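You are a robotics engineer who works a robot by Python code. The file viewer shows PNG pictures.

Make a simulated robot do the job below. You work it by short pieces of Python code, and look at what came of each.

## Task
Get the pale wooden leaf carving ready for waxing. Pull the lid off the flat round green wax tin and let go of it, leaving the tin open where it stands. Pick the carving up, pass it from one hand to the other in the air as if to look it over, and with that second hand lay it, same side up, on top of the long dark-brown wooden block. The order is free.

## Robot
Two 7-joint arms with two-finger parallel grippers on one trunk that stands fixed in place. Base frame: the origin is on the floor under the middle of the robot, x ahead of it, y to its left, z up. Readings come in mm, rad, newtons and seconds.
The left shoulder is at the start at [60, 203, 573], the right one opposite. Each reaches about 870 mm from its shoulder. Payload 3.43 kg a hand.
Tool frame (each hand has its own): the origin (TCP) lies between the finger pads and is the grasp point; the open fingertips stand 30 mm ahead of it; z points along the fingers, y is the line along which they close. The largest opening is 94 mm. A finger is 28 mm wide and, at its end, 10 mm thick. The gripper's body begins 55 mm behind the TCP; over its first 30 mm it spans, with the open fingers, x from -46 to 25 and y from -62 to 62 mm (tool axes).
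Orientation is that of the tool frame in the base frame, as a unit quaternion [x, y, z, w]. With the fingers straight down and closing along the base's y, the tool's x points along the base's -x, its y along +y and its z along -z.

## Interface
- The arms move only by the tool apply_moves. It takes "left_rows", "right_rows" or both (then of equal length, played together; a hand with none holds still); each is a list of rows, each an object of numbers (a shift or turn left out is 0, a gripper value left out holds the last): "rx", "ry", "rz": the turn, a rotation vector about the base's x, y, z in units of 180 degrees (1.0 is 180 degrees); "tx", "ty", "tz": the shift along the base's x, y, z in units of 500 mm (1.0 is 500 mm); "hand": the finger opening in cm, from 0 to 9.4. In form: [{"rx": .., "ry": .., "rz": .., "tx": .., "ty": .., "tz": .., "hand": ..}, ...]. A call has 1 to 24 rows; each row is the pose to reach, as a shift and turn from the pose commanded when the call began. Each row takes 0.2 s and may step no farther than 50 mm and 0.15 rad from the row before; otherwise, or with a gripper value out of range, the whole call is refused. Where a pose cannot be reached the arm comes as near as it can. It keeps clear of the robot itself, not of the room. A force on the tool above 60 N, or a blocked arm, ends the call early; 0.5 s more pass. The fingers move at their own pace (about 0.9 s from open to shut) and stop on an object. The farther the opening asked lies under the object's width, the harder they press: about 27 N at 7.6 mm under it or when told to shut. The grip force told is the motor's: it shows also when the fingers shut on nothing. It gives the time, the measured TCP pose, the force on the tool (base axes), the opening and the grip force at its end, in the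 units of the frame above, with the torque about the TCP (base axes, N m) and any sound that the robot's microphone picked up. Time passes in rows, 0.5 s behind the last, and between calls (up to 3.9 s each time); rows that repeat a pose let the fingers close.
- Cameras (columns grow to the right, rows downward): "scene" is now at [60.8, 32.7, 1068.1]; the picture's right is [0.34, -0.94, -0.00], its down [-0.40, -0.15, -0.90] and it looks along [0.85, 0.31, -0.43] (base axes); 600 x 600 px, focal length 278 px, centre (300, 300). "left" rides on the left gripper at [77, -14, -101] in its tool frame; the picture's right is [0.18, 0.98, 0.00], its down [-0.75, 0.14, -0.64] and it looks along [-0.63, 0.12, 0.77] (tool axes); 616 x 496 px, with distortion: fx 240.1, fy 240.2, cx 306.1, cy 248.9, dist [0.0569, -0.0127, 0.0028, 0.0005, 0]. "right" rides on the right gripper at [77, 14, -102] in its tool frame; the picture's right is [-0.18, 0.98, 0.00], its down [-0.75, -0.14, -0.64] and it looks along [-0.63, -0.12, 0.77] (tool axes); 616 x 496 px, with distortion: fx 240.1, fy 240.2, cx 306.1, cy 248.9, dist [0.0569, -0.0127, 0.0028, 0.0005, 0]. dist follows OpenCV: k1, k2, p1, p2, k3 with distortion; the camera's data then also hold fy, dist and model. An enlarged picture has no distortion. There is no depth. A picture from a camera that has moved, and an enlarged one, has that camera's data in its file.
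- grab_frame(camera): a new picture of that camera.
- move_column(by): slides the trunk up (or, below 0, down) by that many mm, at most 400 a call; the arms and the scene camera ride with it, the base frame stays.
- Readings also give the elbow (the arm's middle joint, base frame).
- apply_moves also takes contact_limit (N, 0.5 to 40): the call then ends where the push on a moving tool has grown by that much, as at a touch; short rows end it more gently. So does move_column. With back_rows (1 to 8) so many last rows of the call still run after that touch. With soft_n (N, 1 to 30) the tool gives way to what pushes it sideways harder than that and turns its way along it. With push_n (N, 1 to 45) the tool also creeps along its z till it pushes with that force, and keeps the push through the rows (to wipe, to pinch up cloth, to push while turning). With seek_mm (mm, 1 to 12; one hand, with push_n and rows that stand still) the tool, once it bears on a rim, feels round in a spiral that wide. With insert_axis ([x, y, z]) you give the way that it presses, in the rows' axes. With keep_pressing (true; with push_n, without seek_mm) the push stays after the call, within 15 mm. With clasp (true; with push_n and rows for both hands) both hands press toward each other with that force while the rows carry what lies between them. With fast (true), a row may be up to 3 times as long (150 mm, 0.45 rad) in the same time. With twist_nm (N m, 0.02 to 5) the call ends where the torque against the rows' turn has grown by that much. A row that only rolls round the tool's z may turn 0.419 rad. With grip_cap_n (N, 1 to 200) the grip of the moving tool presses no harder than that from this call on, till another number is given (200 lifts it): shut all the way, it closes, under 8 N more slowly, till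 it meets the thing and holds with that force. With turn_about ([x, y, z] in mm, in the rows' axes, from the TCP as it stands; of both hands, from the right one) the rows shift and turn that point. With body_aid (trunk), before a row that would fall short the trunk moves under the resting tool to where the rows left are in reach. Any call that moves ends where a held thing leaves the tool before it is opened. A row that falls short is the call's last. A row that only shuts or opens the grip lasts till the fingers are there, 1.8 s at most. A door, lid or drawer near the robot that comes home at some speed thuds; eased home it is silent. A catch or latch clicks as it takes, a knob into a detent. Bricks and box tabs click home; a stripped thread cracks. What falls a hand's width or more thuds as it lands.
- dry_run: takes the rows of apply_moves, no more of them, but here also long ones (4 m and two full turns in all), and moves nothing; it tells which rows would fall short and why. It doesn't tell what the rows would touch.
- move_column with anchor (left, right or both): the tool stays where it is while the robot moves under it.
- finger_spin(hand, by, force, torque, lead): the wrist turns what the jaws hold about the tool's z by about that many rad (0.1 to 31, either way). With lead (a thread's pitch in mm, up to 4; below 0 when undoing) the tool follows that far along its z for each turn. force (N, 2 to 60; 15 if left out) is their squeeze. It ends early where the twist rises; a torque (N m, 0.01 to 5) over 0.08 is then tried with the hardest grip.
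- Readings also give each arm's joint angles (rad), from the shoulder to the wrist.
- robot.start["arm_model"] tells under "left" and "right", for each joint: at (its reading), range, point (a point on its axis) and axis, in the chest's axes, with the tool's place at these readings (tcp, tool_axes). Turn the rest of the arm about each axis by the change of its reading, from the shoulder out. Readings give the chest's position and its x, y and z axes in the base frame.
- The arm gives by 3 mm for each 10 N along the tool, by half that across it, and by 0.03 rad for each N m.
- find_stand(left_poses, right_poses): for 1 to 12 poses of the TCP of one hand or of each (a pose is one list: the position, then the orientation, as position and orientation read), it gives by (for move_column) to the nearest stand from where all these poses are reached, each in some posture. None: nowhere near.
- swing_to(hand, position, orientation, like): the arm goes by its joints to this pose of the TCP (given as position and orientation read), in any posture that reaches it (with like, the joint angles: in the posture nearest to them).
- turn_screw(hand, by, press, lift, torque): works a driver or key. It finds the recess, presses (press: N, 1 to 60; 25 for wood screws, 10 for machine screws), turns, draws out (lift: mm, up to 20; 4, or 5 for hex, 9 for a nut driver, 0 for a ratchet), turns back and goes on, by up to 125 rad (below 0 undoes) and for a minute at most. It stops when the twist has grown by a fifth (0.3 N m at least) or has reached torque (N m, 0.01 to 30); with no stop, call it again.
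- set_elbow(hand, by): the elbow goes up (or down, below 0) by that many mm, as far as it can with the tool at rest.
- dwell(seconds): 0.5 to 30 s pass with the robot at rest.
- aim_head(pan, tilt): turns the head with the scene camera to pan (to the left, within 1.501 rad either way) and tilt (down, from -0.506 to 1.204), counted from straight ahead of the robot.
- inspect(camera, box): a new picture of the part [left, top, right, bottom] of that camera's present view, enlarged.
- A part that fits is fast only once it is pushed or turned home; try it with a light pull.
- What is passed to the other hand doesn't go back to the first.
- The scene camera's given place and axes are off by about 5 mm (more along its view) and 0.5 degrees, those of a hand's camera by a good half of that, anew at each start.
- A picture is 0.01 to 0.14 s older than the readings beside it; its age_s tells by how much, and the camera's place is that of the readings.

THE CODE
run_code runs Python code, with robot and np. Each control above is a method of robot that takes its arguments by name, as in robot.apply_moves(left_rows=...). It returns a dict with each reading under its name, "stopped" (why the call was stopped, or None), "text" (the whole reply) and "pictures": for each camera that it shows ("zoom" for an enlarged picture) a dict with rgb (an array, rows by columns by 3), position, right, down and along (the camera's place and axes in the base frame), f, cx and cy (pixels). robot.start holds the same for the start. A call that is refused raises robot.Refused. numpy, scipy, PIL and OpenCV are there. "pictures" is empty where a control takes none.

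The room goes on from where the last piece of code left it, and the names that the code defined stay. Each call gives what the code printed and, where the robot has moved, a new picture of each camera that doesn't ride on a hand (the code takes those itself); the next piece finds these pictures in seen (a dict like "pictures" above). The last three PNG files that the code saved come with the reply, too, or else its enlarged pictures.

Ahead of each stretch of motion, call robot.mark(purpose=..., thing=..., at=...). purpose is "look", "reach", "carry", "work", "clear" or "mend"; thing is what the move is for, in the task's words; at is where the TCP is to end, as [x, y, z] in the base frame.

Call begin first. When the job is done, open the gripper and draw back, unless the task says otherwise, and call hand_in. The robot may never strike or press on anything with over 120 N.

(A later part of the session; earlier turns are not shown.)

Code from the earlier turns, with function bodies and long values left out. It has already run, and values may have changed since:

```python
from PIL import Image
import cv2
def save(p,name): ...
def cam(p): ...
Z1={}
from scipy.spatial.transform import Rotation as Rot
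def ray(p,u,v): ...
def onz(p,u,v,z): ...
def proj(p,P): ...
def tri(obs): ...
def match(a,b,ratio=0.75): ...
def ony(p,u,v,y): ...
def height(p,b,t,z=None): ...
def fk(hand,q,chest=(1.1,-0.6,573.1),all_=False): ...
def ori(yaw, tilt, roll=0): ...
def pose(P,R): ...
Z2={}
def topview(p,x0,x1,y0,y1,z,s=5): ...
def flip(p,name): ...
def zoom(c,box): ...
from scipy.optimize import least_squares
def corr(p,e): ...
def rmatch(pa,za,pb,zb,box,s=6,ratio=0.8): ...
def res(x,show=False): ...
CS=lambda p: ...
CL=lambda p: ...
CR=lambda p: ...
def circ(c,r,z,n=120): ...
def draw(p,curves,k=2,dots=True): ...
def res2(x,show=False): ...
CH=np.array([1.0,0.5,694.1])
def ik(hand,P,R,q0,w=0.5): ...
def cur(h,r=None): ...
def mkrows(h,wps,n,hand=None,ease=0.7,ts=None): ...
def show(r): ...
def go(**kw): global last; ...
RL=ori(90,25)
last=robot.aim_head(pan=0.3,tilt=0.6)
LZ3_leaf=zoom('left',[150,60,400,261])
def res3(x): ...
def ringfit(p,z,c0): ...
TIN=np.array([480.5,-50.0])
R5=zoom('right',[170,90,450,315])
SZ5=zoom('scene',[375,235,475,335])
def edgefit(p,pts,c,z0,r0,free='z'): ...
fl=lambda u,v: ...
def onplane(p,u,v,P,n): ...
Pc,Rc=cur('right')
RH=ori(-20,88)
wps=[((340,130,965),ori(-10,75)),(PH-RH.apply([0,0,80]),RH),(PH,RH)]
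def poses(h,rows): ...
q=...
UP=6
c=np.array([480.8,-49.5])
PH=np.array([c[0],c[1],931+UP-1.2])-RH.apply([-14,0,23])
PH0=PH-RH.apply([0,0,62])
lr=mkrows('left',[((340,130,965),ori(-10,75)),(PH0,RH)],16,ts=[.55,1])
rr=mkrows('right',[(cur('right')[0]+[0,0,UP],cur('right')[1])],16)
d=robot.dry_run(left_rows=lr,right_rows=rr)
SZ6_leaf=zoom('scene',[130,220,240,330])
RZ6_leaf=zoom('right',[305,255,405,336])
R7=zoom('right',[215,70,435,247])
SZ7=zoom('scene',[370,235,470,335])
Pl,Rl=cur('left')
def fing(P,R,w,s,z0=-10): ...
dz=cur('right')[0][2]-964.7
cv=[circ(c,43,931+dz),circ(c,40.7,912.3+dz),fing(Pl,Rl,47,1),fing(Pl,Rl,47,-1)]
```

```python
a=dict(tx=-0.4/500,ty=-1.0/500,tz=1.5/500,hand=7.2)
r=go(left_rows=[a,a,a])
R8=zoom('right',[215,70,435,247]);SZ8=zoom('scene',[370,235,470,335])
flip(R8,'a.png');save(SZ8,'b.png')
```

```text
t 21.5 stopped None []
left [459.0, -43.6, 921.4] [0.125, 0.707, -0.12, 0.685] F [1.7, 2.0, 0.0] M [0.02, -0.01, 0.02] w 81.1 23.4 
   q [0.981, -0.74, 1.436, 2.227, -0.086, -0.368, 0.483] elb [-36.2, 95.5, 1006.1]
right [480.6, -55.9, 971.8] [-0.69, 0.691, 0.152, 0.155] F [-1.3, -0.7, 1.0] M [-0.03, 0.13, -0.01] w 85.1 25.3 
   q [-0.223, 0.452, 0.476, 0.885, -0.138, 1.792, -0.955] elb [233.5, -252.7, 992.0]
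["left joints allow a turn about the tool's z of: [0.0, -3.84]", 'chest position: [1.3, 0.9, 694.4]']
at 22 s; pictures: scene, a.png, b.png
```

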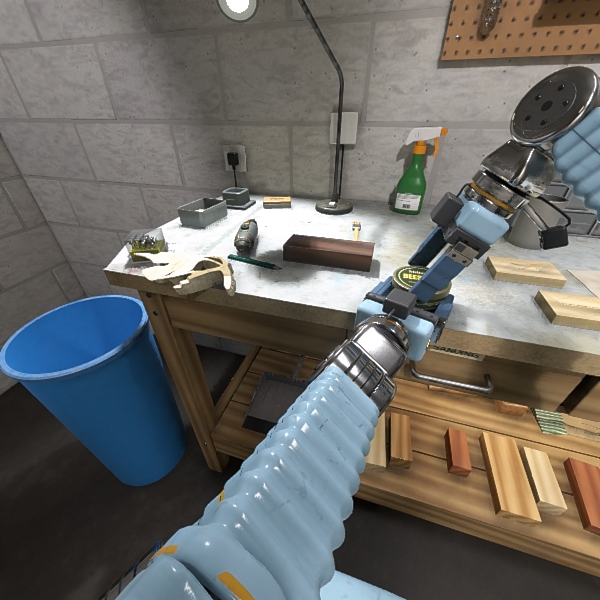

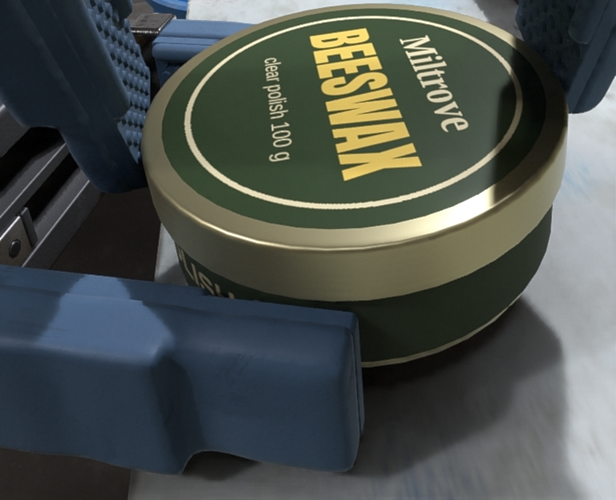

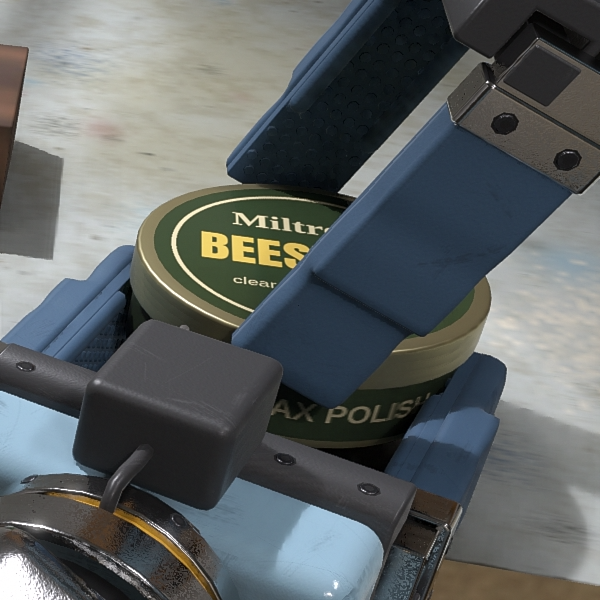

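```python
robot.mark(purpose='work',thing='lid of the green wax tin',at=[float(x) for x in cur('right')[0]+[0,0,15]])
s=[.07,.18,.32,.48,.66,.85,1]
r=go(right_rows=[dict(tz=15*k/500) for k in s],left_rows=[dict(tz=-4*k/500) for k in s])
R9=zoom('right',[205,50,445,243]);SZ9=zoom('scene',[370,230,470,330])
flip(R9,'a.png');save(SZ9,'b.png')
```

```text
t 23.4 stopped None [('heard', 'pop')]
left [459.2, -45.4, 917.5] [0.126, 0.706, -0.121, 0.686] F [0.0, 0.0, 1.0] M [0.0, 0.01, -0.04] w 81.1 23.8 
   q [0.986, -0.737, 1.45, 2.234, -0.056, -0.379, 0.454] elb [-33.1, 94.5, 1009.2]
right [481.3, -56.1, 985.0] [0.691, -0.69, -0.151, -0.154] F [-0.1, -0.5, -0.1] M [0.0, 0.02, -0.03] w 85.1 25.2 
   q [-0.262, 0.487, 0.473, 0.775, -0.159, 1.862, -0.942] elb [235.5, -239.1, 988.4]
["left joints allow a turn about the tool's z of: [0.0, -3.84]", "right joints allow a turn about the tool's z of: [4.189, -2.269]", 'chest position: [1.3, 0.9, 694.2]', 'heard: pop']
at 23 s; pictures: scene, a.png, b.png
```

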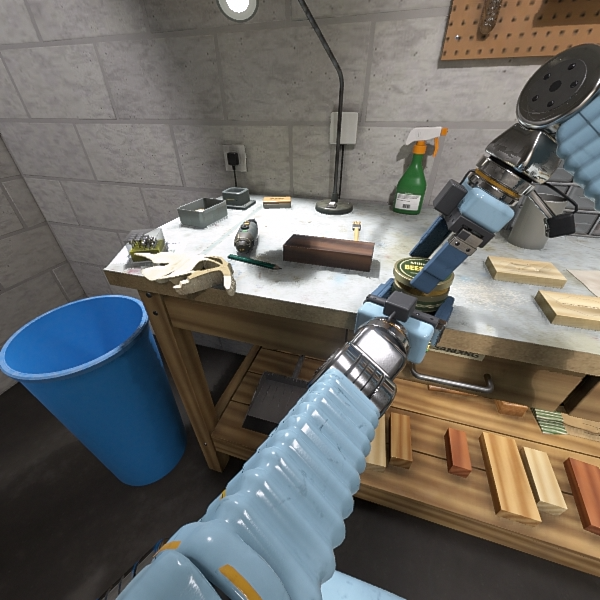

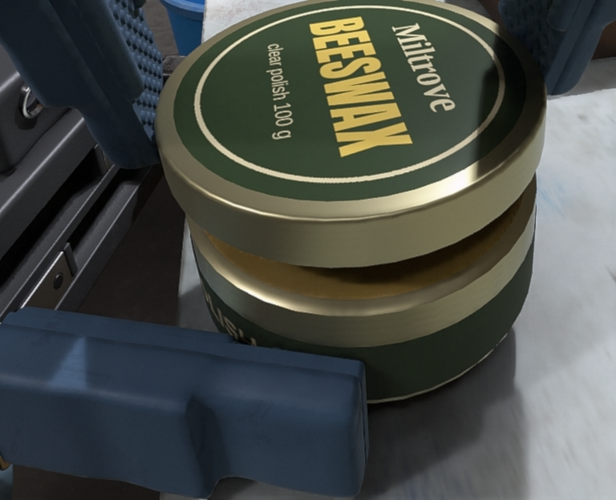

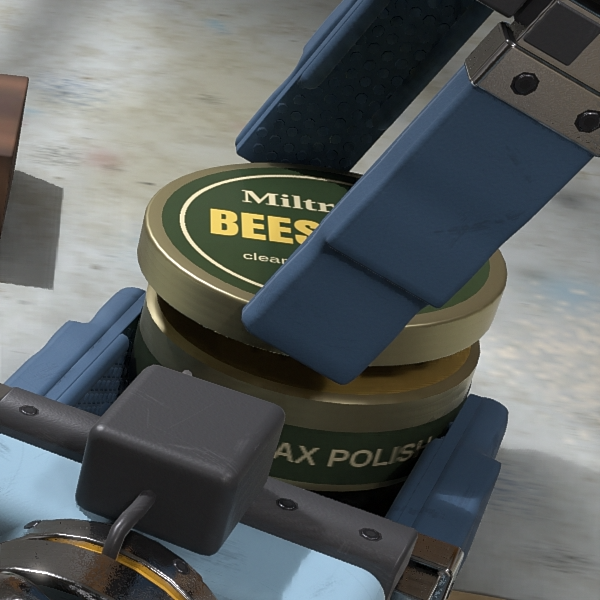

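```python
Pl,Rl=cur('left')
robot.mark(purpose='carry',thing='open green wax tin',at=[float(x) for x in Pl+[0,2,-2]])
a=dict(ty=2/500,tz=-2.2/500,hand=7.2)
r=go(left_rows=[dict(ty=1/500,tz=-1.4/500,hand=7.2),a,a,a],grip_cap_n=1)
R10=zoom('right',[205,50,445,243]);SZ10=zoom('scene',[370,230,470,330])
flip(R10,'a.png');save(SZ10,'b.png')
```

```text
t 24.6 stopped None []
left [458.0, -42.1, 915.7] [0.123, 0.708, -0.123, 0.684] F [-0.8, 0.3, 0.4] M [-0.01, 0.04, 0.02] w 81.6 3.0 
   q [0.981, -0.73, 1.445, 2.243, -0.056, -0.382, 0.454] elb [-34.9, 98.2, 1006.1]
right [481.4, -56.2, 984.9] [0.691, -0.69, -0.152, -0.156] F [0.0, 0.6, 0.5] M [0.0, 0.01, -0.03] w 85.1 24.8 
   q [-0.262, 0.487, 0.473, 0.777, -0.159, 1.861, -0.942] elb [235.5, -239.1, 988.4]
["left joints allow a turn about the tool's z of: [0.0, -3.84]", 'chest position: [1.3, 0.9, 694.2]']
at 25 s; pictures: scene, a.png, b.png
```

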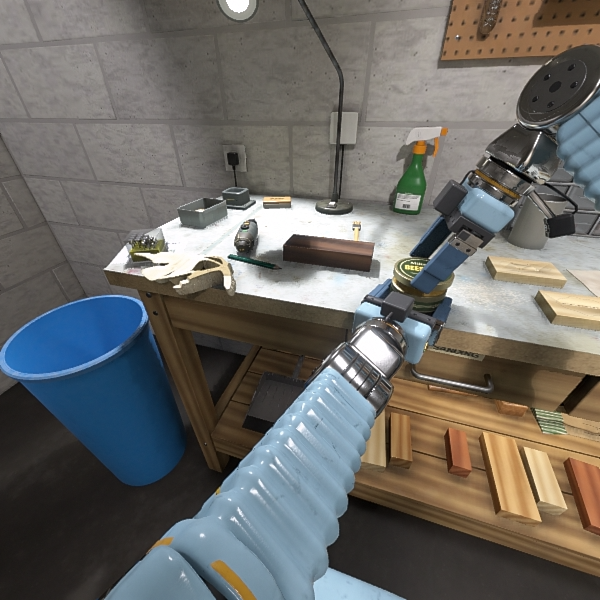

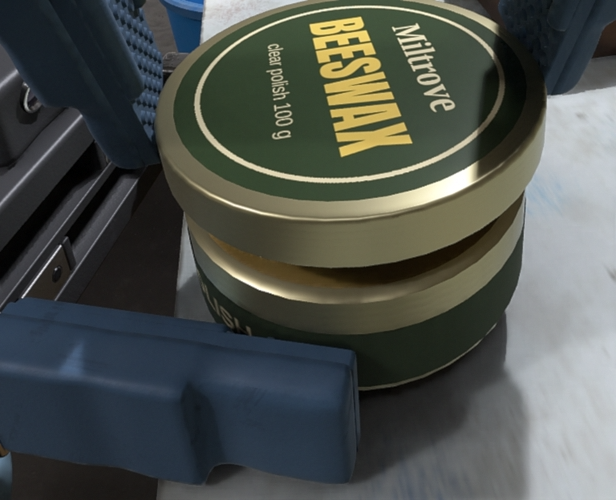

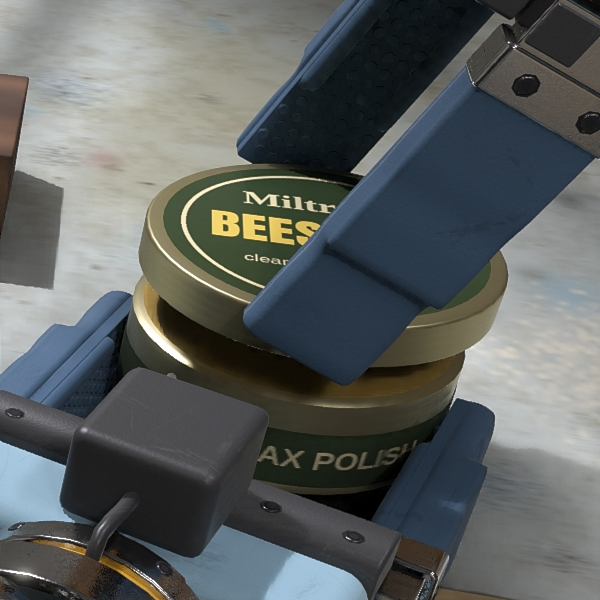

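```python
Pr,Rr=cur('right')
PD=np.array([488,-178,937.0])
robot.mark(purpose='carry',thing='lid of the green wax tin',at=[488,-178,933.5])
rr=mkrows('right',[((485,-120,985),RL),((487.5,-168,972),RL),(PD,RL)],11)
lr=[dict(hand=8.5)]*5+[dict(hand=9.4,tz=k/500) for k in (0,.5,1,2,2.5,3)]
r=go(right_rows=rr,left_rows=lr)
R11=robot.grab_frame(camera='right')['pictures']['right'];SZ11=zoom('scene',[370,220,540,390])
flip(R11,'a.png');save(SZ11,'b.png')
```

```text
t 27.2 stopped None []
left [459.2, -42.4, 918.0] [0.125, 0.706, -0.12, 0.686] F [-1.1, -0.8, -0.3] M [-0.01, 0.03, 0.0] w 93.7 0.1 
   q [0.983, -0.728, 1.443, 2.238, -0.059, -0.382, 0.449] elb [-37.5, 96.7, 1011.4]
right [488.4, -176.0, 937.7] [-0.689, 0.691, 0.155, 0.152] F [-1.0, 0.1, -0.6] M [0.02, -0.02, 0.02] w 85.1 25.1 
   q [0.075, 0.321, 0.436, 1.04, -0.052, 1.782, -1.241] elb [199.9, -305.7, 992.5]
["left joints allow a turn about the tool's z of: [0.0, -3.84]", "right joints allow a turn about the tool's z of: [4.363, -1.92]", 'chest position: [0.5, -0.5, 693.3]']
at 27 s; pictures: scene, a.png, b.png
```

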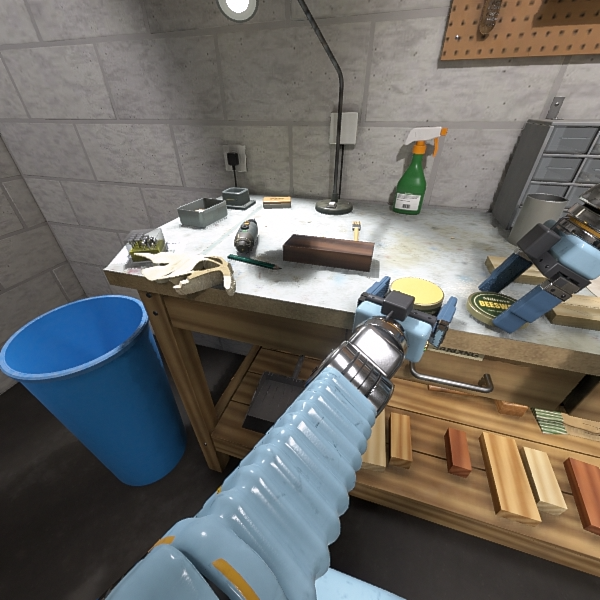

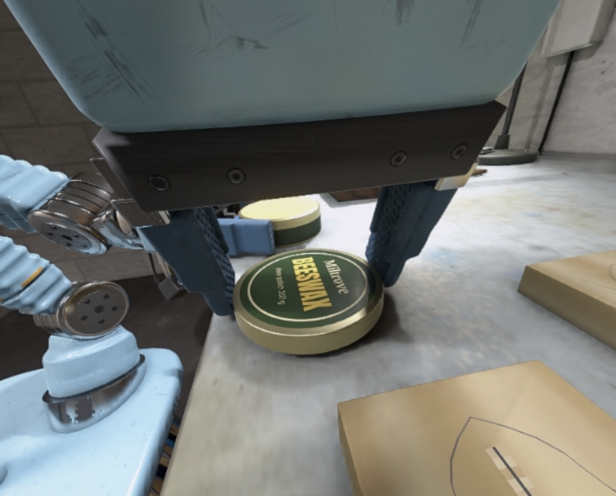

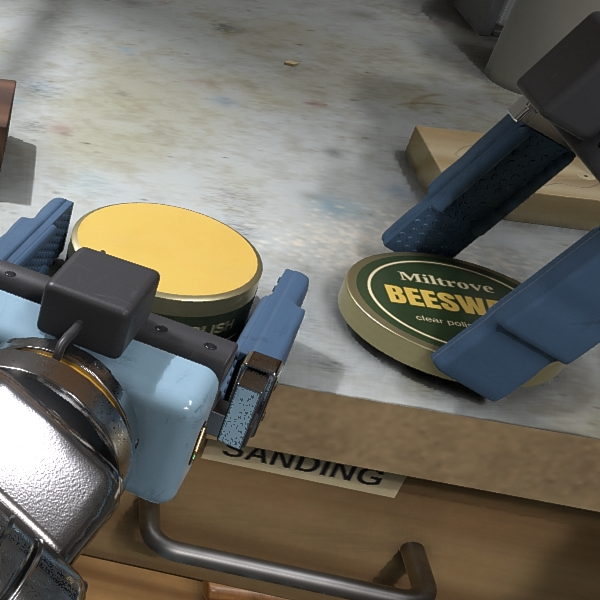

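```python
r=go(right_rows=[dict(tz=-2.5/500),dict(tz=-4.2/500),dict(tz=-4.2/500),dict(tz=-4.2/500,hand=9.4)])
Image.fromarray(draw(SZ6_leaf,[],2)).save('a.png');Image.fromarray(draw(RZ6_leaf,[],2)[::-1,::-1]).save('b.png')
def grid(im,box,s,step=20):
    im=np.ascontiguousarray(im)
    for x in range(int(np.ceil(box[0]/step)*step),int(box[1]),step):
        v=int((box[1]-x)*s);cv2.line(im,(0,v),(im.shape[1],v),(0,160,255),1);cv2.putText(im,str(x),(2,v-2),0,.45,(255,0,0),1)
    for y in range(int(np.ceil(box[2]/step)*step),int(box[3]),step):
        u=int((box[3]-y)*s);cv2.line(im,(u,0),(u,im.shape[0]),(0,160,255),1);cv2.putText(im,str(y),(u+2,12),0,.45,(255,0,0),1)
    return im
box=(370,530,230,470)
Image.fromarray(np.vstack([grid(topview(CS(SZ6_leaf),*box,926,4),box,4),grid(topview(CL(LZ3_leaf),*box,926,4),box,4)])).save('c.png')
```

```text
t 28.3 stopped None []
left [459.0, -42.6, 918.4] [0.125, 0.706, -0.121, 0.686] F [0.5, 0.5, -0.3] M [-0.02, -0.02, 0.01] w 93.7 0.1 
   q [0.983, -0.73, 1.443, 2.236, -0.059, -0.38, 0.449] elb [-34.7, 99.8, 1012.3]
right [488.4, -176.5, 933.9] [-0.69, 0.69, 0.157, 0.151] F [0.6, 0.6, -0.1] M [0.02, 0.01, 0.0] w 94.2 0.0 
   q [0.08, 0.319, 0.436, 1.052, -0.051, 1.773, -1.244] elb [197.2, -307.9, 994.8]
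["right joints allow a turn about the tool's z of: [4.363, -1.92]", 'chest position: [0.5, -0.5, 693.3]']
at 28 s; pictures: scene, a.png, b.png, c.png
```

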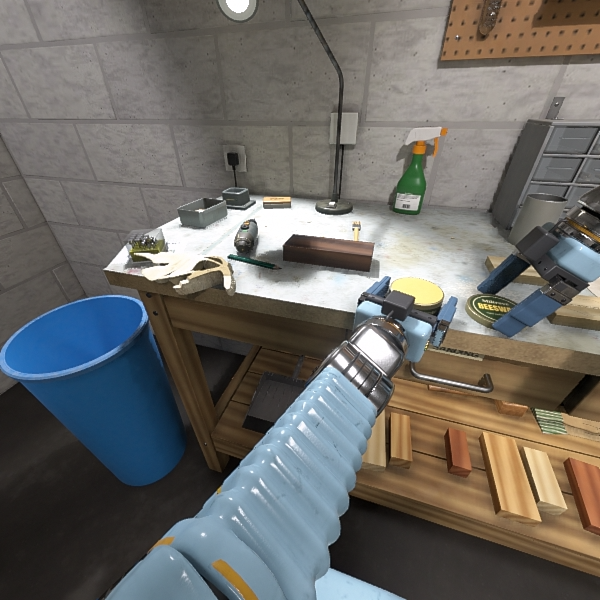

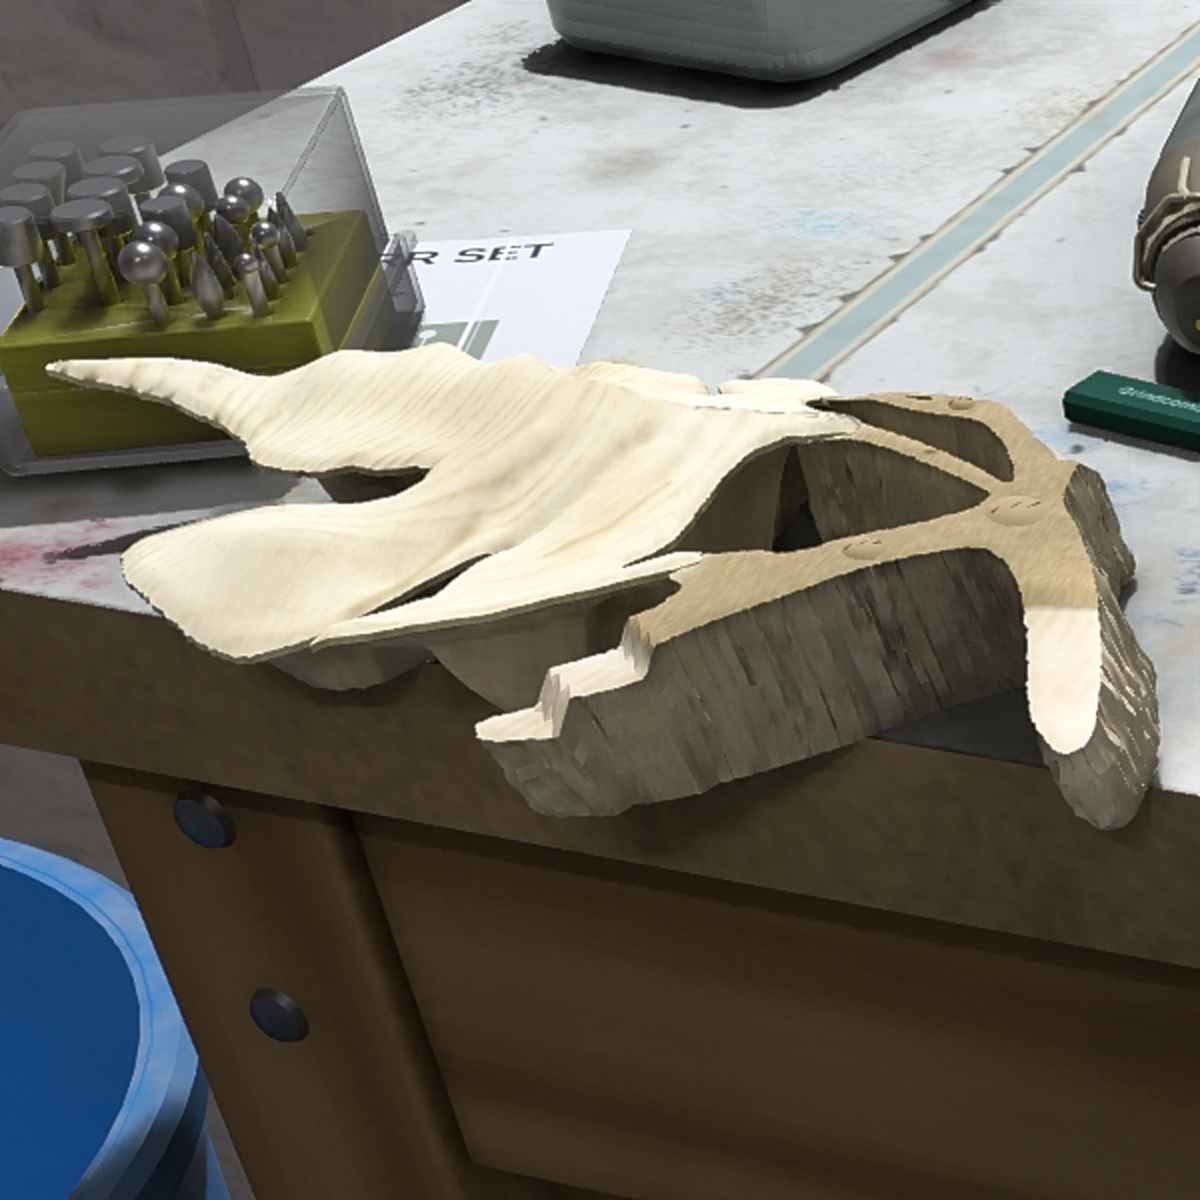

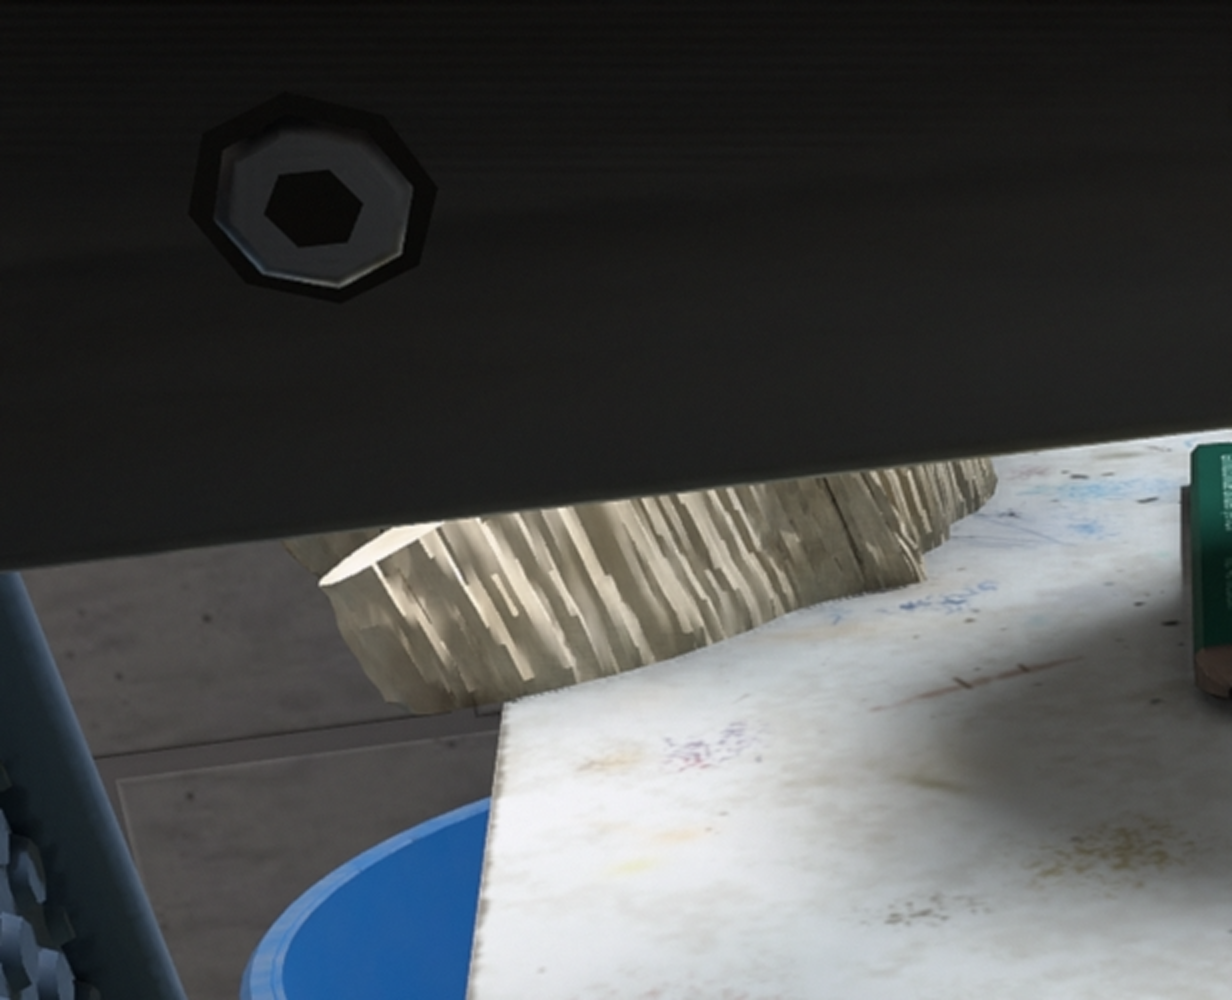

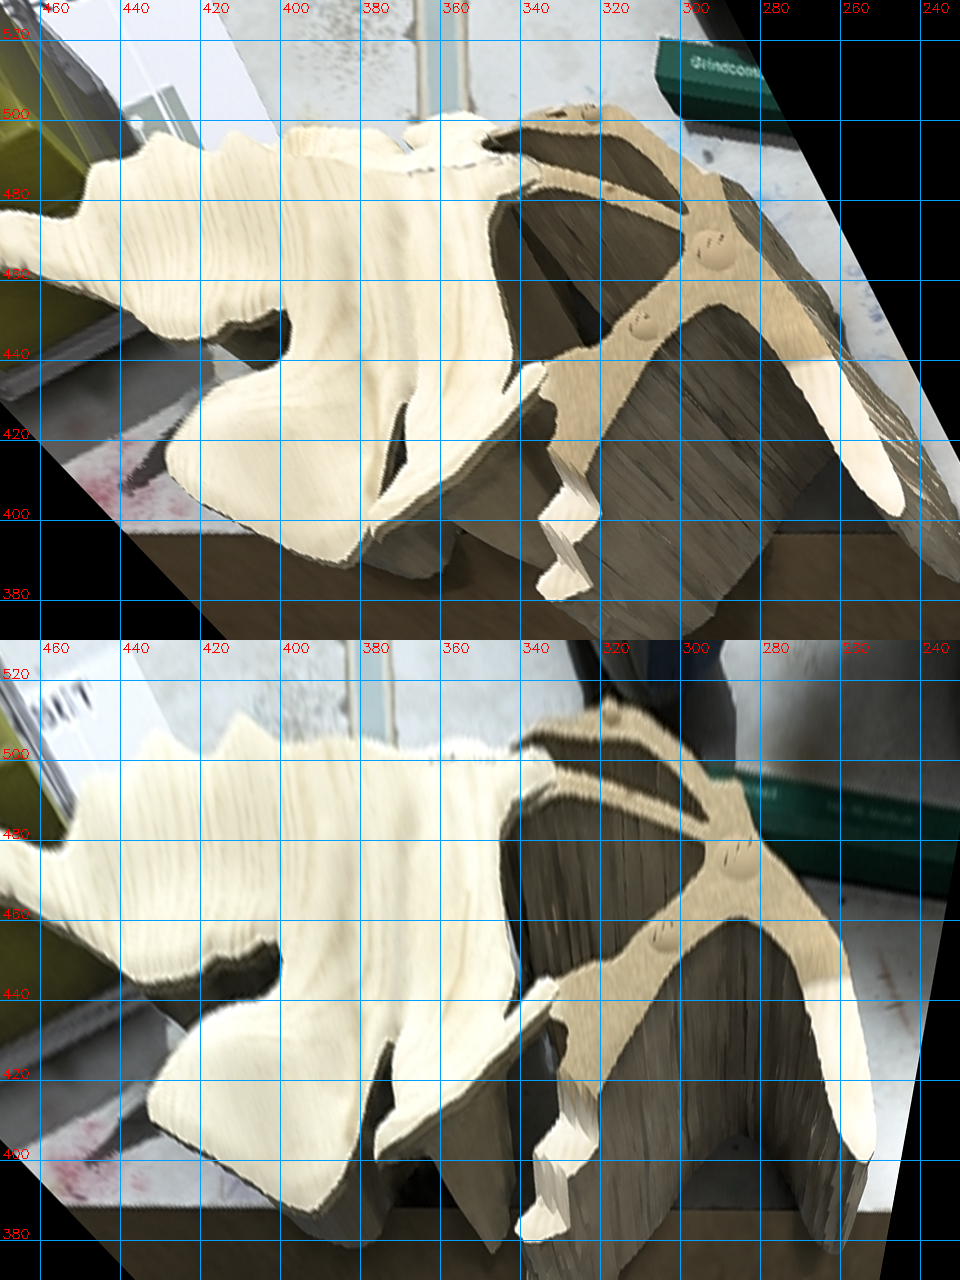

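```python
prs=dict(tip=((48,368),(110,284)),l2l=((121,560),(161,417)),l2f=((248,660),(275,523)),l3=((312,642),(385,518)),n1=((432,470),(392,400)),n2=((492,555),(470,470)),l3i=((702,556),(686,500)),
be=((476,727),(534,628)),be2=((555,738),(620,656)),bs1=((560,700),(637,618)),bs1l=((550,668),(600,581)),bs=((651,645),(705,575)),bsl=((630,617),(660,546)),b1=((865,548),(832,517)),b2=((1015,508),(935,511)),st=((1070,754),(1165,776)),sl=((1026,606),(1025,602)),sr=((1098,608),(1093,614)),sb=((1110,828),(1130,861)),
b3=((960,403),(790,410)),p1=((440,343),(383,313)),p2=((528,354),(455,326)),lr=((860,425),(732,413)),stub=((1072,462),(935,473)),bb=((865,738),(795,698)),sbl=((1048,766),(1033,780)),bbe=((615,813),(612,742)),k=((243,443),(230,358)))
A=CS(SZ6_leaf);B=CL(LZ3_leaf);KP={}
for k,(a,b) in prs.items():
    P,e=tri([(A,a[0]/2,a[1]/2),(B,(1232-b[0])/2,(1000-b[1])/2)]);KP[k]=P;print(k,P.round(1),round(e[0],1))
for a in [(345,689),(300,680),(420,665),(540,812),(1025,688),(1157,785),(1134,585),(775,548),(815,545),(335,500),(385,498)]: print('botS',a,onz(A,a[0]/2,a[1]/2,900.3).round(1))
for b in [(325,564),(280,556),(488,633),(530,622),(535,728),(920,672),(1000,735)]: print('botL',b,onz(B,(1232-b[0])/2,(1000-b[1])/2,900.3).round(1))
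for b in [(385,703),(425,714),(505,701),(650,662),(800,608),(923,582),(990,500)]: print('botR',b,onz(CR(RZ6_leaf),(1232-b[0])/2,(1000-b[1])/2,900.3).round(1))
for a,b in [((17,283),(122,370)),((557,263),(568,342)),((571,223),(577,281)),((95,239),(178,303))]: print('block',tri([(CS(Z1['block']),*a),(CS(Z2['block']),*b)])[0],onz(CS(Z2['block']),*b,935))
print('rotary',onz(A,595,178,900.3),'pencil end',onz(A,533,208,900.3),'burr box',onz(A,10,238,900.3),onz(A,212,165,900.3))
```

```text
tip [459.2 485.5 931.4] 0.6
l2l [420.6 439.2 919.9] 1.2
l2f [404.2 400.1 915.4] 0.6
l3 [392.8 372.8 929.6] 0.4
n1 [456.1 401.8 923.9] 0.3
n2 [434.4 373.2 923. ] 0.5
l3i [432.9 329.1 930.4] 0.5
be [390.6 343.5 920.6] 0.7
be2 [390.9 329.2 920.8] 0.6
bs1 [392.5 327.7 926.9] 0.5
bs1l [401.3 336.3 926.2] 0.6
bs [406.2 320.1 930.3] 0.6
bsl [413.6 329.4 929.5] 0.4
b1 [440.7 303.3 931.8] 0.6
b2 [458.4 285.6 932. ] 0.0
st [410.  250.7 920.1] 0.5
sl [433.9 270.2 929.7] 0.3
sr [437.3 259.3 929.4] 0.5
sb [418.1 251.4 900.9] 0.3
b3 [494.4 317.8 931.3] 1.2
p1 [485.  419.8 933.3] 0.6
p2 [482.9 398.9 935.1] 0.9
lr [480.  328.9 932.2] 1.1
stub [477.6 285.9 931.9] 0.7
bb [431.4 304.2 900.6] 0.6
sbl [425.  265.6 905.1] 0.2
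bbe [399.6 330.1 901. ] 0.5
k [462.7 449.7 919.7] 0.7
botS (345, 689) [419.6 398.6 900.3]
botS (300, 680) [419.9 408.1 900.3]
botS (420, 665) [430.  391.5 900.3]
botS (540, 812) [396.5 342.2 900.3]
botS (1025, 688) [452.7 286.3 900.3]
botS (1157, 785) [431.7 250.3 900.3]
botS (1134, 585) [490.  285.5 900.3]
botS (775, 548) [483.9 356.  900.3]
botS (815, 545) [487.  349.5 900.3]
botS (335, 500) [477.  447.7 900.3]
botS (385, 498) [480.3 439.  900.3]
botL (325, 564) [423.2 397.8 900.3]
botL (280, 556) [420.5 406.9 900.3]
botL (488, 633) [419.5 360.1 900.3]
botL (530, 622) [427.9 354.6 900.3]
botL (535, 728) [397.6 342.9 900.3]
botL (920, 672) [456.9 283.4 900.3]
botL (1000, 735) [443.7 269.3 900.3]
botR (385, 703) [412.5 250.6 900.3]
botR (425, 714) [418.6 243.1 900.3]
botR (505, 701) [429.5 244.7 900.3]
botR (650, 662) [449.8 255.3 900.3]
botR (800, 608) [472.4 274.2 900.3]
botR (923, 582) [491.6 280.6 900.3]
botR (990, 500) [506.7 326.1 900.3]
block [566.222 208.672 937.383] [570.939 210.936 935.   ]
block [567.849  29.668 936.759] [571.343  30.078 935.   ]
block [632.655  29.37  935.838] [634.534  29.534 935.   ]
block [633.088 207.98  936.006] [635.27  209.097 935.   ]
rotary [579.6   320.206 900.3  ] pencil end [547.681 331.173 900.3  ] burr box [468.178 513.381 900.3  ] [546.249 481.929 900.3  ]
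at 28 s; pictures: none, as the robot has not moved
```

```python
RG=ori(-15,90)*Rot.from_euler('z',90,degrees=True)
PG=np.array([423.5,321,916.3])-RG.apply([0,0,30]);PG0=PG-RG.apply([0,0,52])
RS=ori(27,45);PS=np.array([431.5,261.5,902.8])-RS.apply([14,0,30])
DH=np.array([40,-208,75]);DB=np.array([151,-239,35])
PS0=PS+DH-RS.apply([0,0,55])+[-8,-5,0]
print(RG.as_matrix(),PG,PG0,PS,PS0)
ql=np.array(last['left_joint angles']);qr=np.array(last['right_joint angles'])
Pl,Rl=cur('left');Pr,Rr=cur('right')
n=24
lr=mkrows('left',[(Pl-Rl.apply([0,0,35])+[0,0,4],Rl),(Pl-Rl.apply([0,0,70])+[0,0,8],Rl),((348,110,926),ori(-18,89)*Rot.from_euler('z',36,degrees=True)),(PG0,RG)],n,ts=[.12,.22,.52,1])
for i,w in enumerate(lr): w['hand']=9.4 if i<10 else 5.6
rr=mkrows('right',[(Pr+[0,-3,25],RL),((478,-165,1000),ori(75,30)),(PS0,RS)],n,ts=[.12,.38,1])
for i,w in enumerate(rr): w['hand']=9.4 if i<10 else 3.6
for (P,R),(P2,R2_) in zip(poses('left',lr),poses('right',rr)):
    ql,e1=ik('left',P,R,ql);qr,e2=ik('right',P2,R2_,qr)
    print(P.round(),(P+R.apply([14,-47,30])).round(),(P+R.apply([14,47,30])).round(),round(e1),'|',P2.round(),round(e2))
print(ql,fk('left',ql,CH,True)[2][3],qr)
for P in (PG,PG+[0,0,40],PG+DH):
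    ql,e1=ik('left',P,RG,ql);print(ql,e1,fk('left',ql,CH,True)[2][3].round())
for P in (PS+DH,PS+DB+[0,0,30],PS+DB):
    qr,e1=ik('right',P,RS,qr);print(qr,e1,fk('right',qr,CH,True)[2][3].round())
print(robot.dry_run(left_rows=lr,right_rows=rr)['text'])
box=(380,510,230,380)
Image.fromarray(np.hstack([grid(topview(CS(SZ6_leaf),*box,930.5,4),box,4),grid(topview(CL(LZ3_leaf),*box,930.5,4),box,4)])).save('c.png')
```

```text
[[ 0.259  0.     0.966]
 [ 0.966  0.    -0.259]
 [-0.     1.    -0.   ]] [394.522 328.765 916.3  ] [344.294 342.223 916.3  ] [421.419 256.364 933.913] [ 418.767   25.708 1047.804]
[455. -41. 919.] [467. -95. 904.] [499.  -7. 904.] 0 | [ 488. -177.  937.] 0
[449. -39. 920.] [461. -93. 905.] [493.  -5. 905.] 0 | [ 488. -178.  942.] 0
[441. -36. 921.] [453. -90. 906.] [485.  -2. 906.] 0 | [ 488. -179.  949.] 0
[432. -33. 923.] [443. -87. 908.] [475.   1. 908.] 0 | [ 488. -179.  955.] 0
[419. -28. 925.] [431. -83. 910.] [463.   6. 910.] 0 | [ 488. -179.  963.] 0
[404. -24. 927.] [415. -78. 912.] [448.  10. 913.] 0 | [ 487. -178.  971.] 0
[391. -16. 928.] [402. -71. 913.] [435.  18. 914.] 0 | [ 486. -176.  979.] 0
[380.  -3. 928.] [392. -56. 911.] [424.  32. 916.] 0 | [ 483. -173.  987.] 0
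[369.  18. 928.] [382. -33. 906.] [414.  54. 920.] 0 | [ 481. -169.  994.] 0
[360.  44. 927.] [374.  -4. 900.] [404.  81. 927.] 0 | [ 478. -164. 1001.] 0
[353.  73. 927.] [369.  29. 893.] [397. 109. 934.] 0 | [ 474. -158. 1007.] 0
[349. 101. 926.] [367.  62. 888.] [392. 136. 940.] 4 | [ 471. -149. 1013.] 0
[347. 126. 926.] [367.  92. 884.] [390. 160. 945.] 7 | [ 466. -137. 1018.] 0
[347. 152. 925.] [368. 122. 881.] [388. 183. 949.] 8 | [ 462. -123. 1024.] 0
[346. 177. 924.] [369. 152. 878.] [387. 206. 953.] 8 | [ 457. -108. 1029.] 0
[346. 202. 923.] [370. 182. 875.] [385. 228. 956.] 5 | [ 452.  -91. 1033.] 0
[345. 226. 922.] [371. 211. 873.] [384. 249. 958.] 1 | [ 447.  -74. 1037.] 0
[345. 249. 921.] [372. 238. 872.] [382. 269. 960.] 0 | [ 442.  -56. 1040.] 0
[345. 271. 920.] [373. 264. 871.] [381. 287. 961.] 0 | [ 437.  -38. 1043.] 0
[344. 290. 919.] [374. 287. 870.] [380. 304. 962.] 0 | [ 432.  -21. 1044.] 0
[344. 308. 918.] [375. 307. 870.] [379. 319. 963.] 0 | [ 428.   -6. 1046.] 0
[344. 322. 917.] [376. 325. 869.] [378. 331. 963.] 0 | [ 424.    7. 1047.] 0
[344. 334. 917.] [377. 338. 869.] [377. 341. 963.] 0 | [ 421.   18. 1047.] 0
[344. 342. 916.] [377. 348. 869.] [377. 348. 963.] 0 | [ 419.   26. 1048.] 0
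[-0.35  -0.916 -0.475  2.405  0.704  0.237 -2.992] [-171.447  379.81   880.422] [-0.505  0.171  0.552  1.282 -0.648  1.311  0.475]
[-0.581 -0.812 -0.559  2.372  0.683  0.05  -2.992] 0.0008906185867393323 [-120.  425.  890.]
[-0.444 -0.743 -0.436  2.27   0.702  0.157 -2.907] 0.0008145971850679237 [-121.  395.  918.]
[-0.516 -0.386  0.088  2.264  1.067 -0.399 -2.873] 0.00208176157810987 [-25. 359. 991.]
[-0.482  0.252  0.526  1.325 -0.687  1.189  0.498] 0.00021952899225738585 [ 154. -248. 1024.]
[-0.372  0.457  0.503  1.03  -0.676  1.187  0.267] 0.0010315205140145566 [ 221. -226. 1000.]
[-0.327  0.415  0.496  1.184 -0.668  1.077  0.305] 0.0005526756292791149 [ 213. -239. 1002.]
left hand would fall short: row 13, 14, 15, 16, 17 (row 13: joint 4 at its end (1 is at the shoulder); short by 28.0 mm and 0.122 rad; another posture of the arm reaches the last pose; with body_aid the robot looks for a place from which the rows are in reach)
at 28 s; pictures: scene, c.png
```

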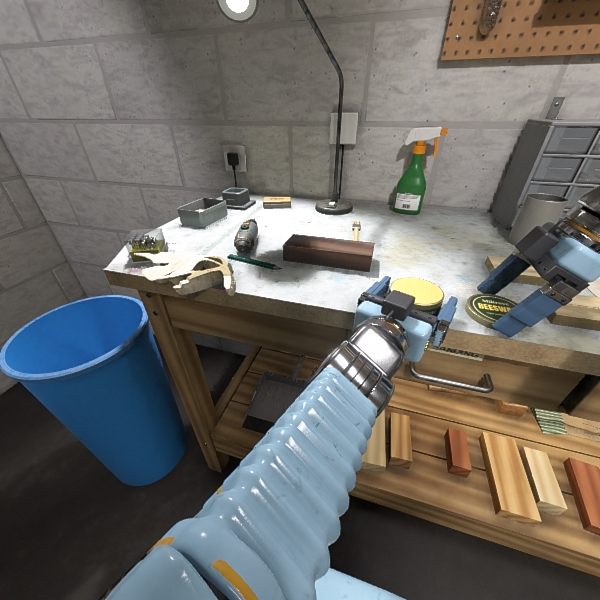

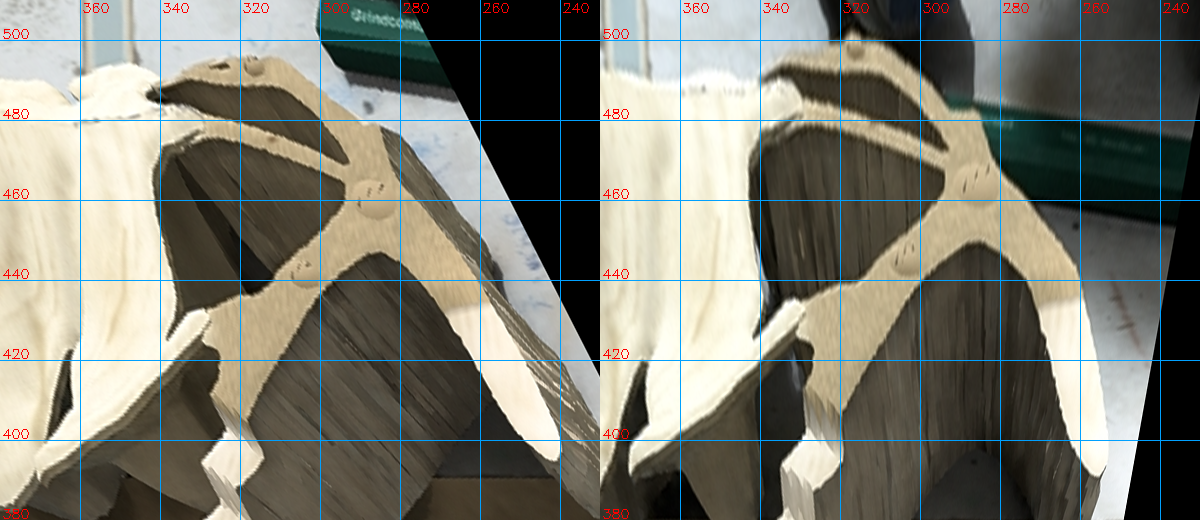

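```python
def rz(a): return Rot.from_euler('z',a,degrees=True)
def trial(zm,tilt,roll,hd=-15,ym=170,hm=-15,verbose=False):
    RG_=ori(hd,90)*rz(90);PG_=np.array([423.5,321,916.3])-RG_.apply([0,0,30]);PG0_=PG_-RG_.apply([0,0,48])
    lr=mkrows('left',[(Pl-Rl.apply([0,0,35])+[0,0,7],Rl),(Pl-Rl.apply([0,0,66])+[0,0,17],Rl),((350,ym,zm),ori(hm,tilt)*rz(roll)),(PG0_,RG_)],24,ts=[.11,.2,.62,1])
    q=np.array(last['left_joint angles']);Q=[];em=0
    for P,R in poses('left',lr):
        q,e1=ik('left',P,R,q);Q.append(q);em=max(em,e1)
        if verbose: print(P.round(),q.round(2),(P+R.apply([14,-47,30])).round(),(P+R.apply([14,47,30])).round(),fk('left',q,CH,True)[2][3].round())
    Q=np.array(Q);print(zm,tilt,roll,hd,'err',round(em,1),'q4max',Q[:,3].max().round(2),'dq',np.abs(np.diff(Q,axis=0)).max().round(2),q.round(2))
    for P in (PG_-RG_.apply([0,0,24]),PG_,PG_+[0,0,40],PG_+[10,-70,65],PG_+[25,-140,72],PG_+DH):
        q,e1=ik('left',P,RG_,q)
        if P is PG_ or P[1]<130: print('    ',q.round(2),round(e1,1),fk('left',q,CH,True)[2][3].round())
    return lr
for a in [(965,90,50),(955,80,50),(960,75,50),(960,75,35),(960,75,62)]: trial(*a)
_=trial(960,78,50,hd=-22)
_=trial(960,78,50,hd=-8)
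```

```text
965 90 50 -15 err 0.0 q4max 2.47 dq 0.14 [-0.86 -1.14 -0.51  2.4  -1.19  0.41 -1.21]
     [-0.76 -0.9  -0.6   2.37 -1.33  0.15 -1.03] 0.0 [-107.  461.  853.]
     [-1.06 -0.41 -0.3   2.26 -1.98  0.6   0.06] 0.0 [ 18. 407. 971.]
955 80 50 -15 err 0.0 q4max 2.42 dq 0.16 [-0.79 -1.11 -0.51  2.4  -1.09  0.35 -1.29]
     [-0.7  -0.87 -0.59  2.37 -1.15  0.09 -1.19] 0.0 [-112.  449.  866.]
     [-0.92 -0.4  -0.2   2.26 -2.    0.55  0.11] 0.0 [  6. 395. 977.]
960 75 50 -15 err 0.0 q4max 2.41 dq 0.17 [-0.76 -1.09 -0.51  2.4  -1.04  0.32 -1.33]
     [-0.69 -0.86 -0.58  2.37 -1.08  0.08 -1.26] 0.0 [-113.  446.  869.]
     [-0.93 -0.4  -0.21  2.26 -1.99  0.55  0.11] 0.0 [  7. 396. 977.]
960 75 35 -15 err 0.0 q4max 2.41 dq 0.16 [-0.77 -1.1  -0.51  2.4  -1.06  0.33 -1.31]
     [-0.69 -0.87 -0.58  2.37 -1.11  0.08 -1.23] 0.0 [-113.  447.  868.]
     [-0.93 -0.4  -0.21  2.26 -1.99  0.55  0.11] 0.0 [  6. 396. 977.]
960 75 62 -15 err 0.0 q4max 2.4 dq 0.2 [-0.75 -1.09 -0.51  2.4  -1.02  0.31 -1.36]
     [-0.68 -0.86 -0.58  2.37 -1.05  0.08 -1.29] 0.0 [-114.  445.  870.]
     [-0.94 -0.4  -0.21  2.26 -1.99  0.55  0.1 ] 0.0 [  7. 396. 976.]
960 78 50 -22 err 0.0 q4max 2.38 dq 0.16 [-0.99 -1.21 -0.56  2.32 -0.97  0.51 -1.51]
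     [-1.   -1.04 -0.67  2.3  -1.05  0.33 -1.43] 0.0 [-73. 506. 794.]
     [-1.18 -0.48 -0.44  2.25 -1.96  0.47 -0.05] 0.0 [ 26. 430. 953.]
960 78 50 -8 err 0.0 q4max 2.48 dq 0.16 [-0.44 -0.96 -0.39  2.48 -1.17  0.09 -1.06]
     [-0.82 -0.92 -0.54  2.43 -1.89  0.35 -0.43] 0.0 [-98. 470. 846.]
     [-1.04 -0.35 -0.22  2.26 -1.96  0.77  0.11] 0.0 [ 24. 390. 983.]
at 28 s; pictures: none, as the robot has not moved
```

```python
RG=ori(-22,90)*rz(90);PG=np.array([422,320.5,916.3])-RG.apply([0,0,30]);PG0=PG-RG.apply([0,0,52])
RS=ori(30,45);PS=np.array([431.5,262.3,902.8])-RS.apply([14,0,30])
PS0=PS+DH-RS.apply([0,0,60])+[-10,-6,0]
lr=mkrows('left',[(Pl-Rl.apply([0,0,35])+[0,0,7],Rl),(Pl-Rl.apply([0,0,66])+[0,0,17],Rl),((350,170,960),ori(-16,79)*rz(50)),(PG0,RG)],24,ts=[.11,.2,.62,1])
for i,w in enumerate(lr): w['hand']=9.4 if i<11 else 5.6
rr=mkrows('right',[(Pr+[0,-3,25],RL),((478,-165,1000),ori(75,30)),(PS0,RS)],24,ts=[.12,.38,1])
for i,w in enumerate(rr): w['hand']=9.4 if i<11 else 3.6
for P,R in poses('left',lr)[::2]: print(P.round(),(P+R.apply([14,-57,30])).round(),(P+R.apply([14,57,30])).round())
d=robot.dry_run(left_rows=lr,right_rows=rr);print(d['text'])
if 'every row' in d['text']:
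    robot.mark(purpose='reach',thing='pale wooden leaf carving',at=[float(x) for x in PG])
    r=go(left_rows=lr,right_rows=rr,grip_cap_n=200)
    print(PG0,PS0)
    L12=zoom('left',[180,130,440,339]);SZ12=zoom('scene',[125,235,245,355])
    Pl,Rl=cur('left')
    cv=[fing(PG,RG,15.5,1),fing(PG,RG,15.5,-1),np.array([[430,250,900.3],[430,450,900.3]]),np.array([KP[k] for k in('bb','bbe','be2','bs1','bs','bsl','bs1l','be')]),fing(Pl,Rl,28,1),fing(Pl,Rl,28,-1)]
    Image.fromarray(np.rot90(draw(CL(L12),cv,2,False))).save('a.png');Image.fromarray(draw(CS(SZ12),cv,2,False)).save('b.png')
```

```text
[454. -41. 919.] [ 463. -105.  904.] [502.   2. 904.]
[439. -35. 923.] [447. -99. 908.] [486.   8. 908.]
[415. -27. 930.] [424. -91. 915.] [463.  16. 915.]
[391. -14. 940.] [400. -77. 924.] [439.  30. 926.]
[375.  22. 948.] [383. -38. 923.] [422.  67. 941.]
[361.  77. 955.] [370.  26. 915.] [409. 122. 962.]
[352. 138. 959.] [363. 101. 906.] [400. 178. 981.]
[349. 191. 959.] [362. 166. 900.] [396. 224. 991.]
[348. 240. 952.] [365. 224. 890.] [393. 265. 993.]
[347. 283. 941.] [369. 275. 879.] [388. 299. 989.]
[346. 318. 929.] [374. 316. 869.] [384. 327. 982.]
[346. 343. 919.] [378. 344. 862.] [380. 347. 976.]
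every row is in reach
Traceback (most recent call last):
  File "code35", line 13, in <module>
    r=go(left_rows=lr,right_rows=rr,grip_cap_n=200)
  File "code18", line 28, in go
    last=robot.apply_moves(**kw);show(last);return last
Refused: row 12 steps farther than a row can; nothing moved
at 28 s; pictures: scene
```

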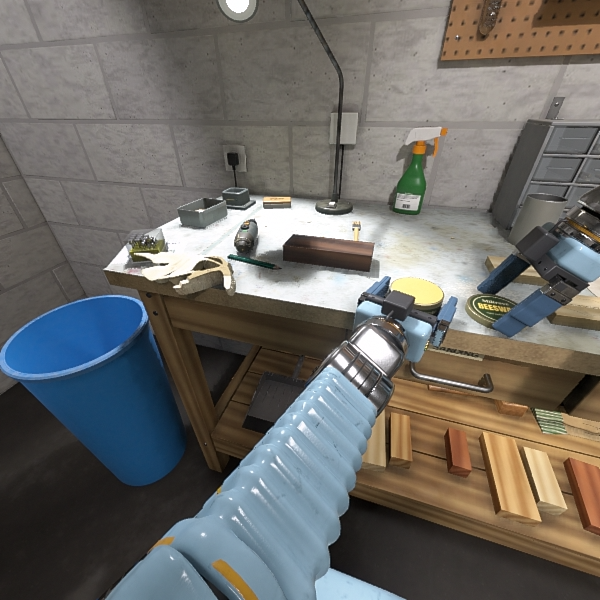

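```python
def steps(h,rows):
    ps=[cur(h)]+poses(h,rows);return max(np.linalg.norm(a[0]-b[0]) for a,b in zip(ps,ps[1:])),max((a[1]*b[1].inv()).magnitude() for a,b in zip(ps,ps[1:]))
PG0=PG-RG.apply([0,0,57])
lr=mkrows('left',[(Pl-Rl.apply([0,0,35])+[0,0,7],Rl),(Pl-Rl.apply([0,0,66])+[0,0,17],Rl),((346,170,960),ori(-16,79)*rz(46)),(PG0,RG)],24,ts=[.11,.2,.62,1],ease=.55)
for i,w in enumerate(lr): w['hand']=9.4 if i<11 else 5.6
print(steps('left',lr),steps('right',rr))
d=robot.dry_run(left_rows=lr,right_rows=rr);print(d['text'])
if 'every row' in d['text']:
    robot.mark(purpose='reach',thing='pale wooden leaf carving',at=[float(x) for x in PG])
    r=go(left_rows=lr,right_rows=rr,grip_cap_n=200)
    print(PG0,PS0)
    L12=zoom('left',[180,130,440,339]);SZ12=zoom('scene',[125,235,245,355])
    Pl,Rl=cur('left')
    cv=[fing(PG,RG,15.5,1),fing(PG,RG,15.5,-1),np.array([[430,250,900.3],[430,450,900.3]]),np.array([KP[k] for k in('bb','bbe','be2','bs1','bs','bsl','bs1l','be')]),fing(Pl,Rl,28,1),fing(Pl,Rl,28,-1)]
    Image.fromarray(np.rot90(draw(CL(L12),cv,2,False))).save('a.png');Image.fromarray(draw(CS(SZ12),cv,2,False)).save('b.png')
```

```text
(np.float64(29.545484410767006), 0.13654245889740046) (np.float64(18.640830326328146), 0.07338398316334638)
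every row is in reach
t 34.3 stopped None []
left [342.3, 352.9, 919.1] [0.586, 0.398, 0.395, 0.586] F [-0.8, 0.3, -0.9] M [-0.02, 0.02, 0.02] w 55.6 0.0 
   q [-1.0, -1.243, -0.532, 2.321, -0.981, 0.562, -1.489] elb [-95.6, 509.4, 733.2]
right [413.7, 21.1, 1050.5] [-0.241, 0.893, 0.095, 0.369] F [1.2, 1.5, -0.4] M [-0.01, 0.02, 0.01] w 36.3 0.1 
   q [-0.48, 0.145, 0.55, 1.293, -0.593, 1.295, 0.398] elb [121.9, -268.2, 1028.5]
["left joints allow a turn about the tool's z of: [1.745, -6.283]", "right joints allow a turn about the tool's z of: [2.618, -3.491]", 'chest position: [0.6, -0.4, 694.4]']
[341.335 353.091 916.3  ] [ 414.96    21.43  1051.339]
at 34 s; pictures: scene, a.png, b.png
```

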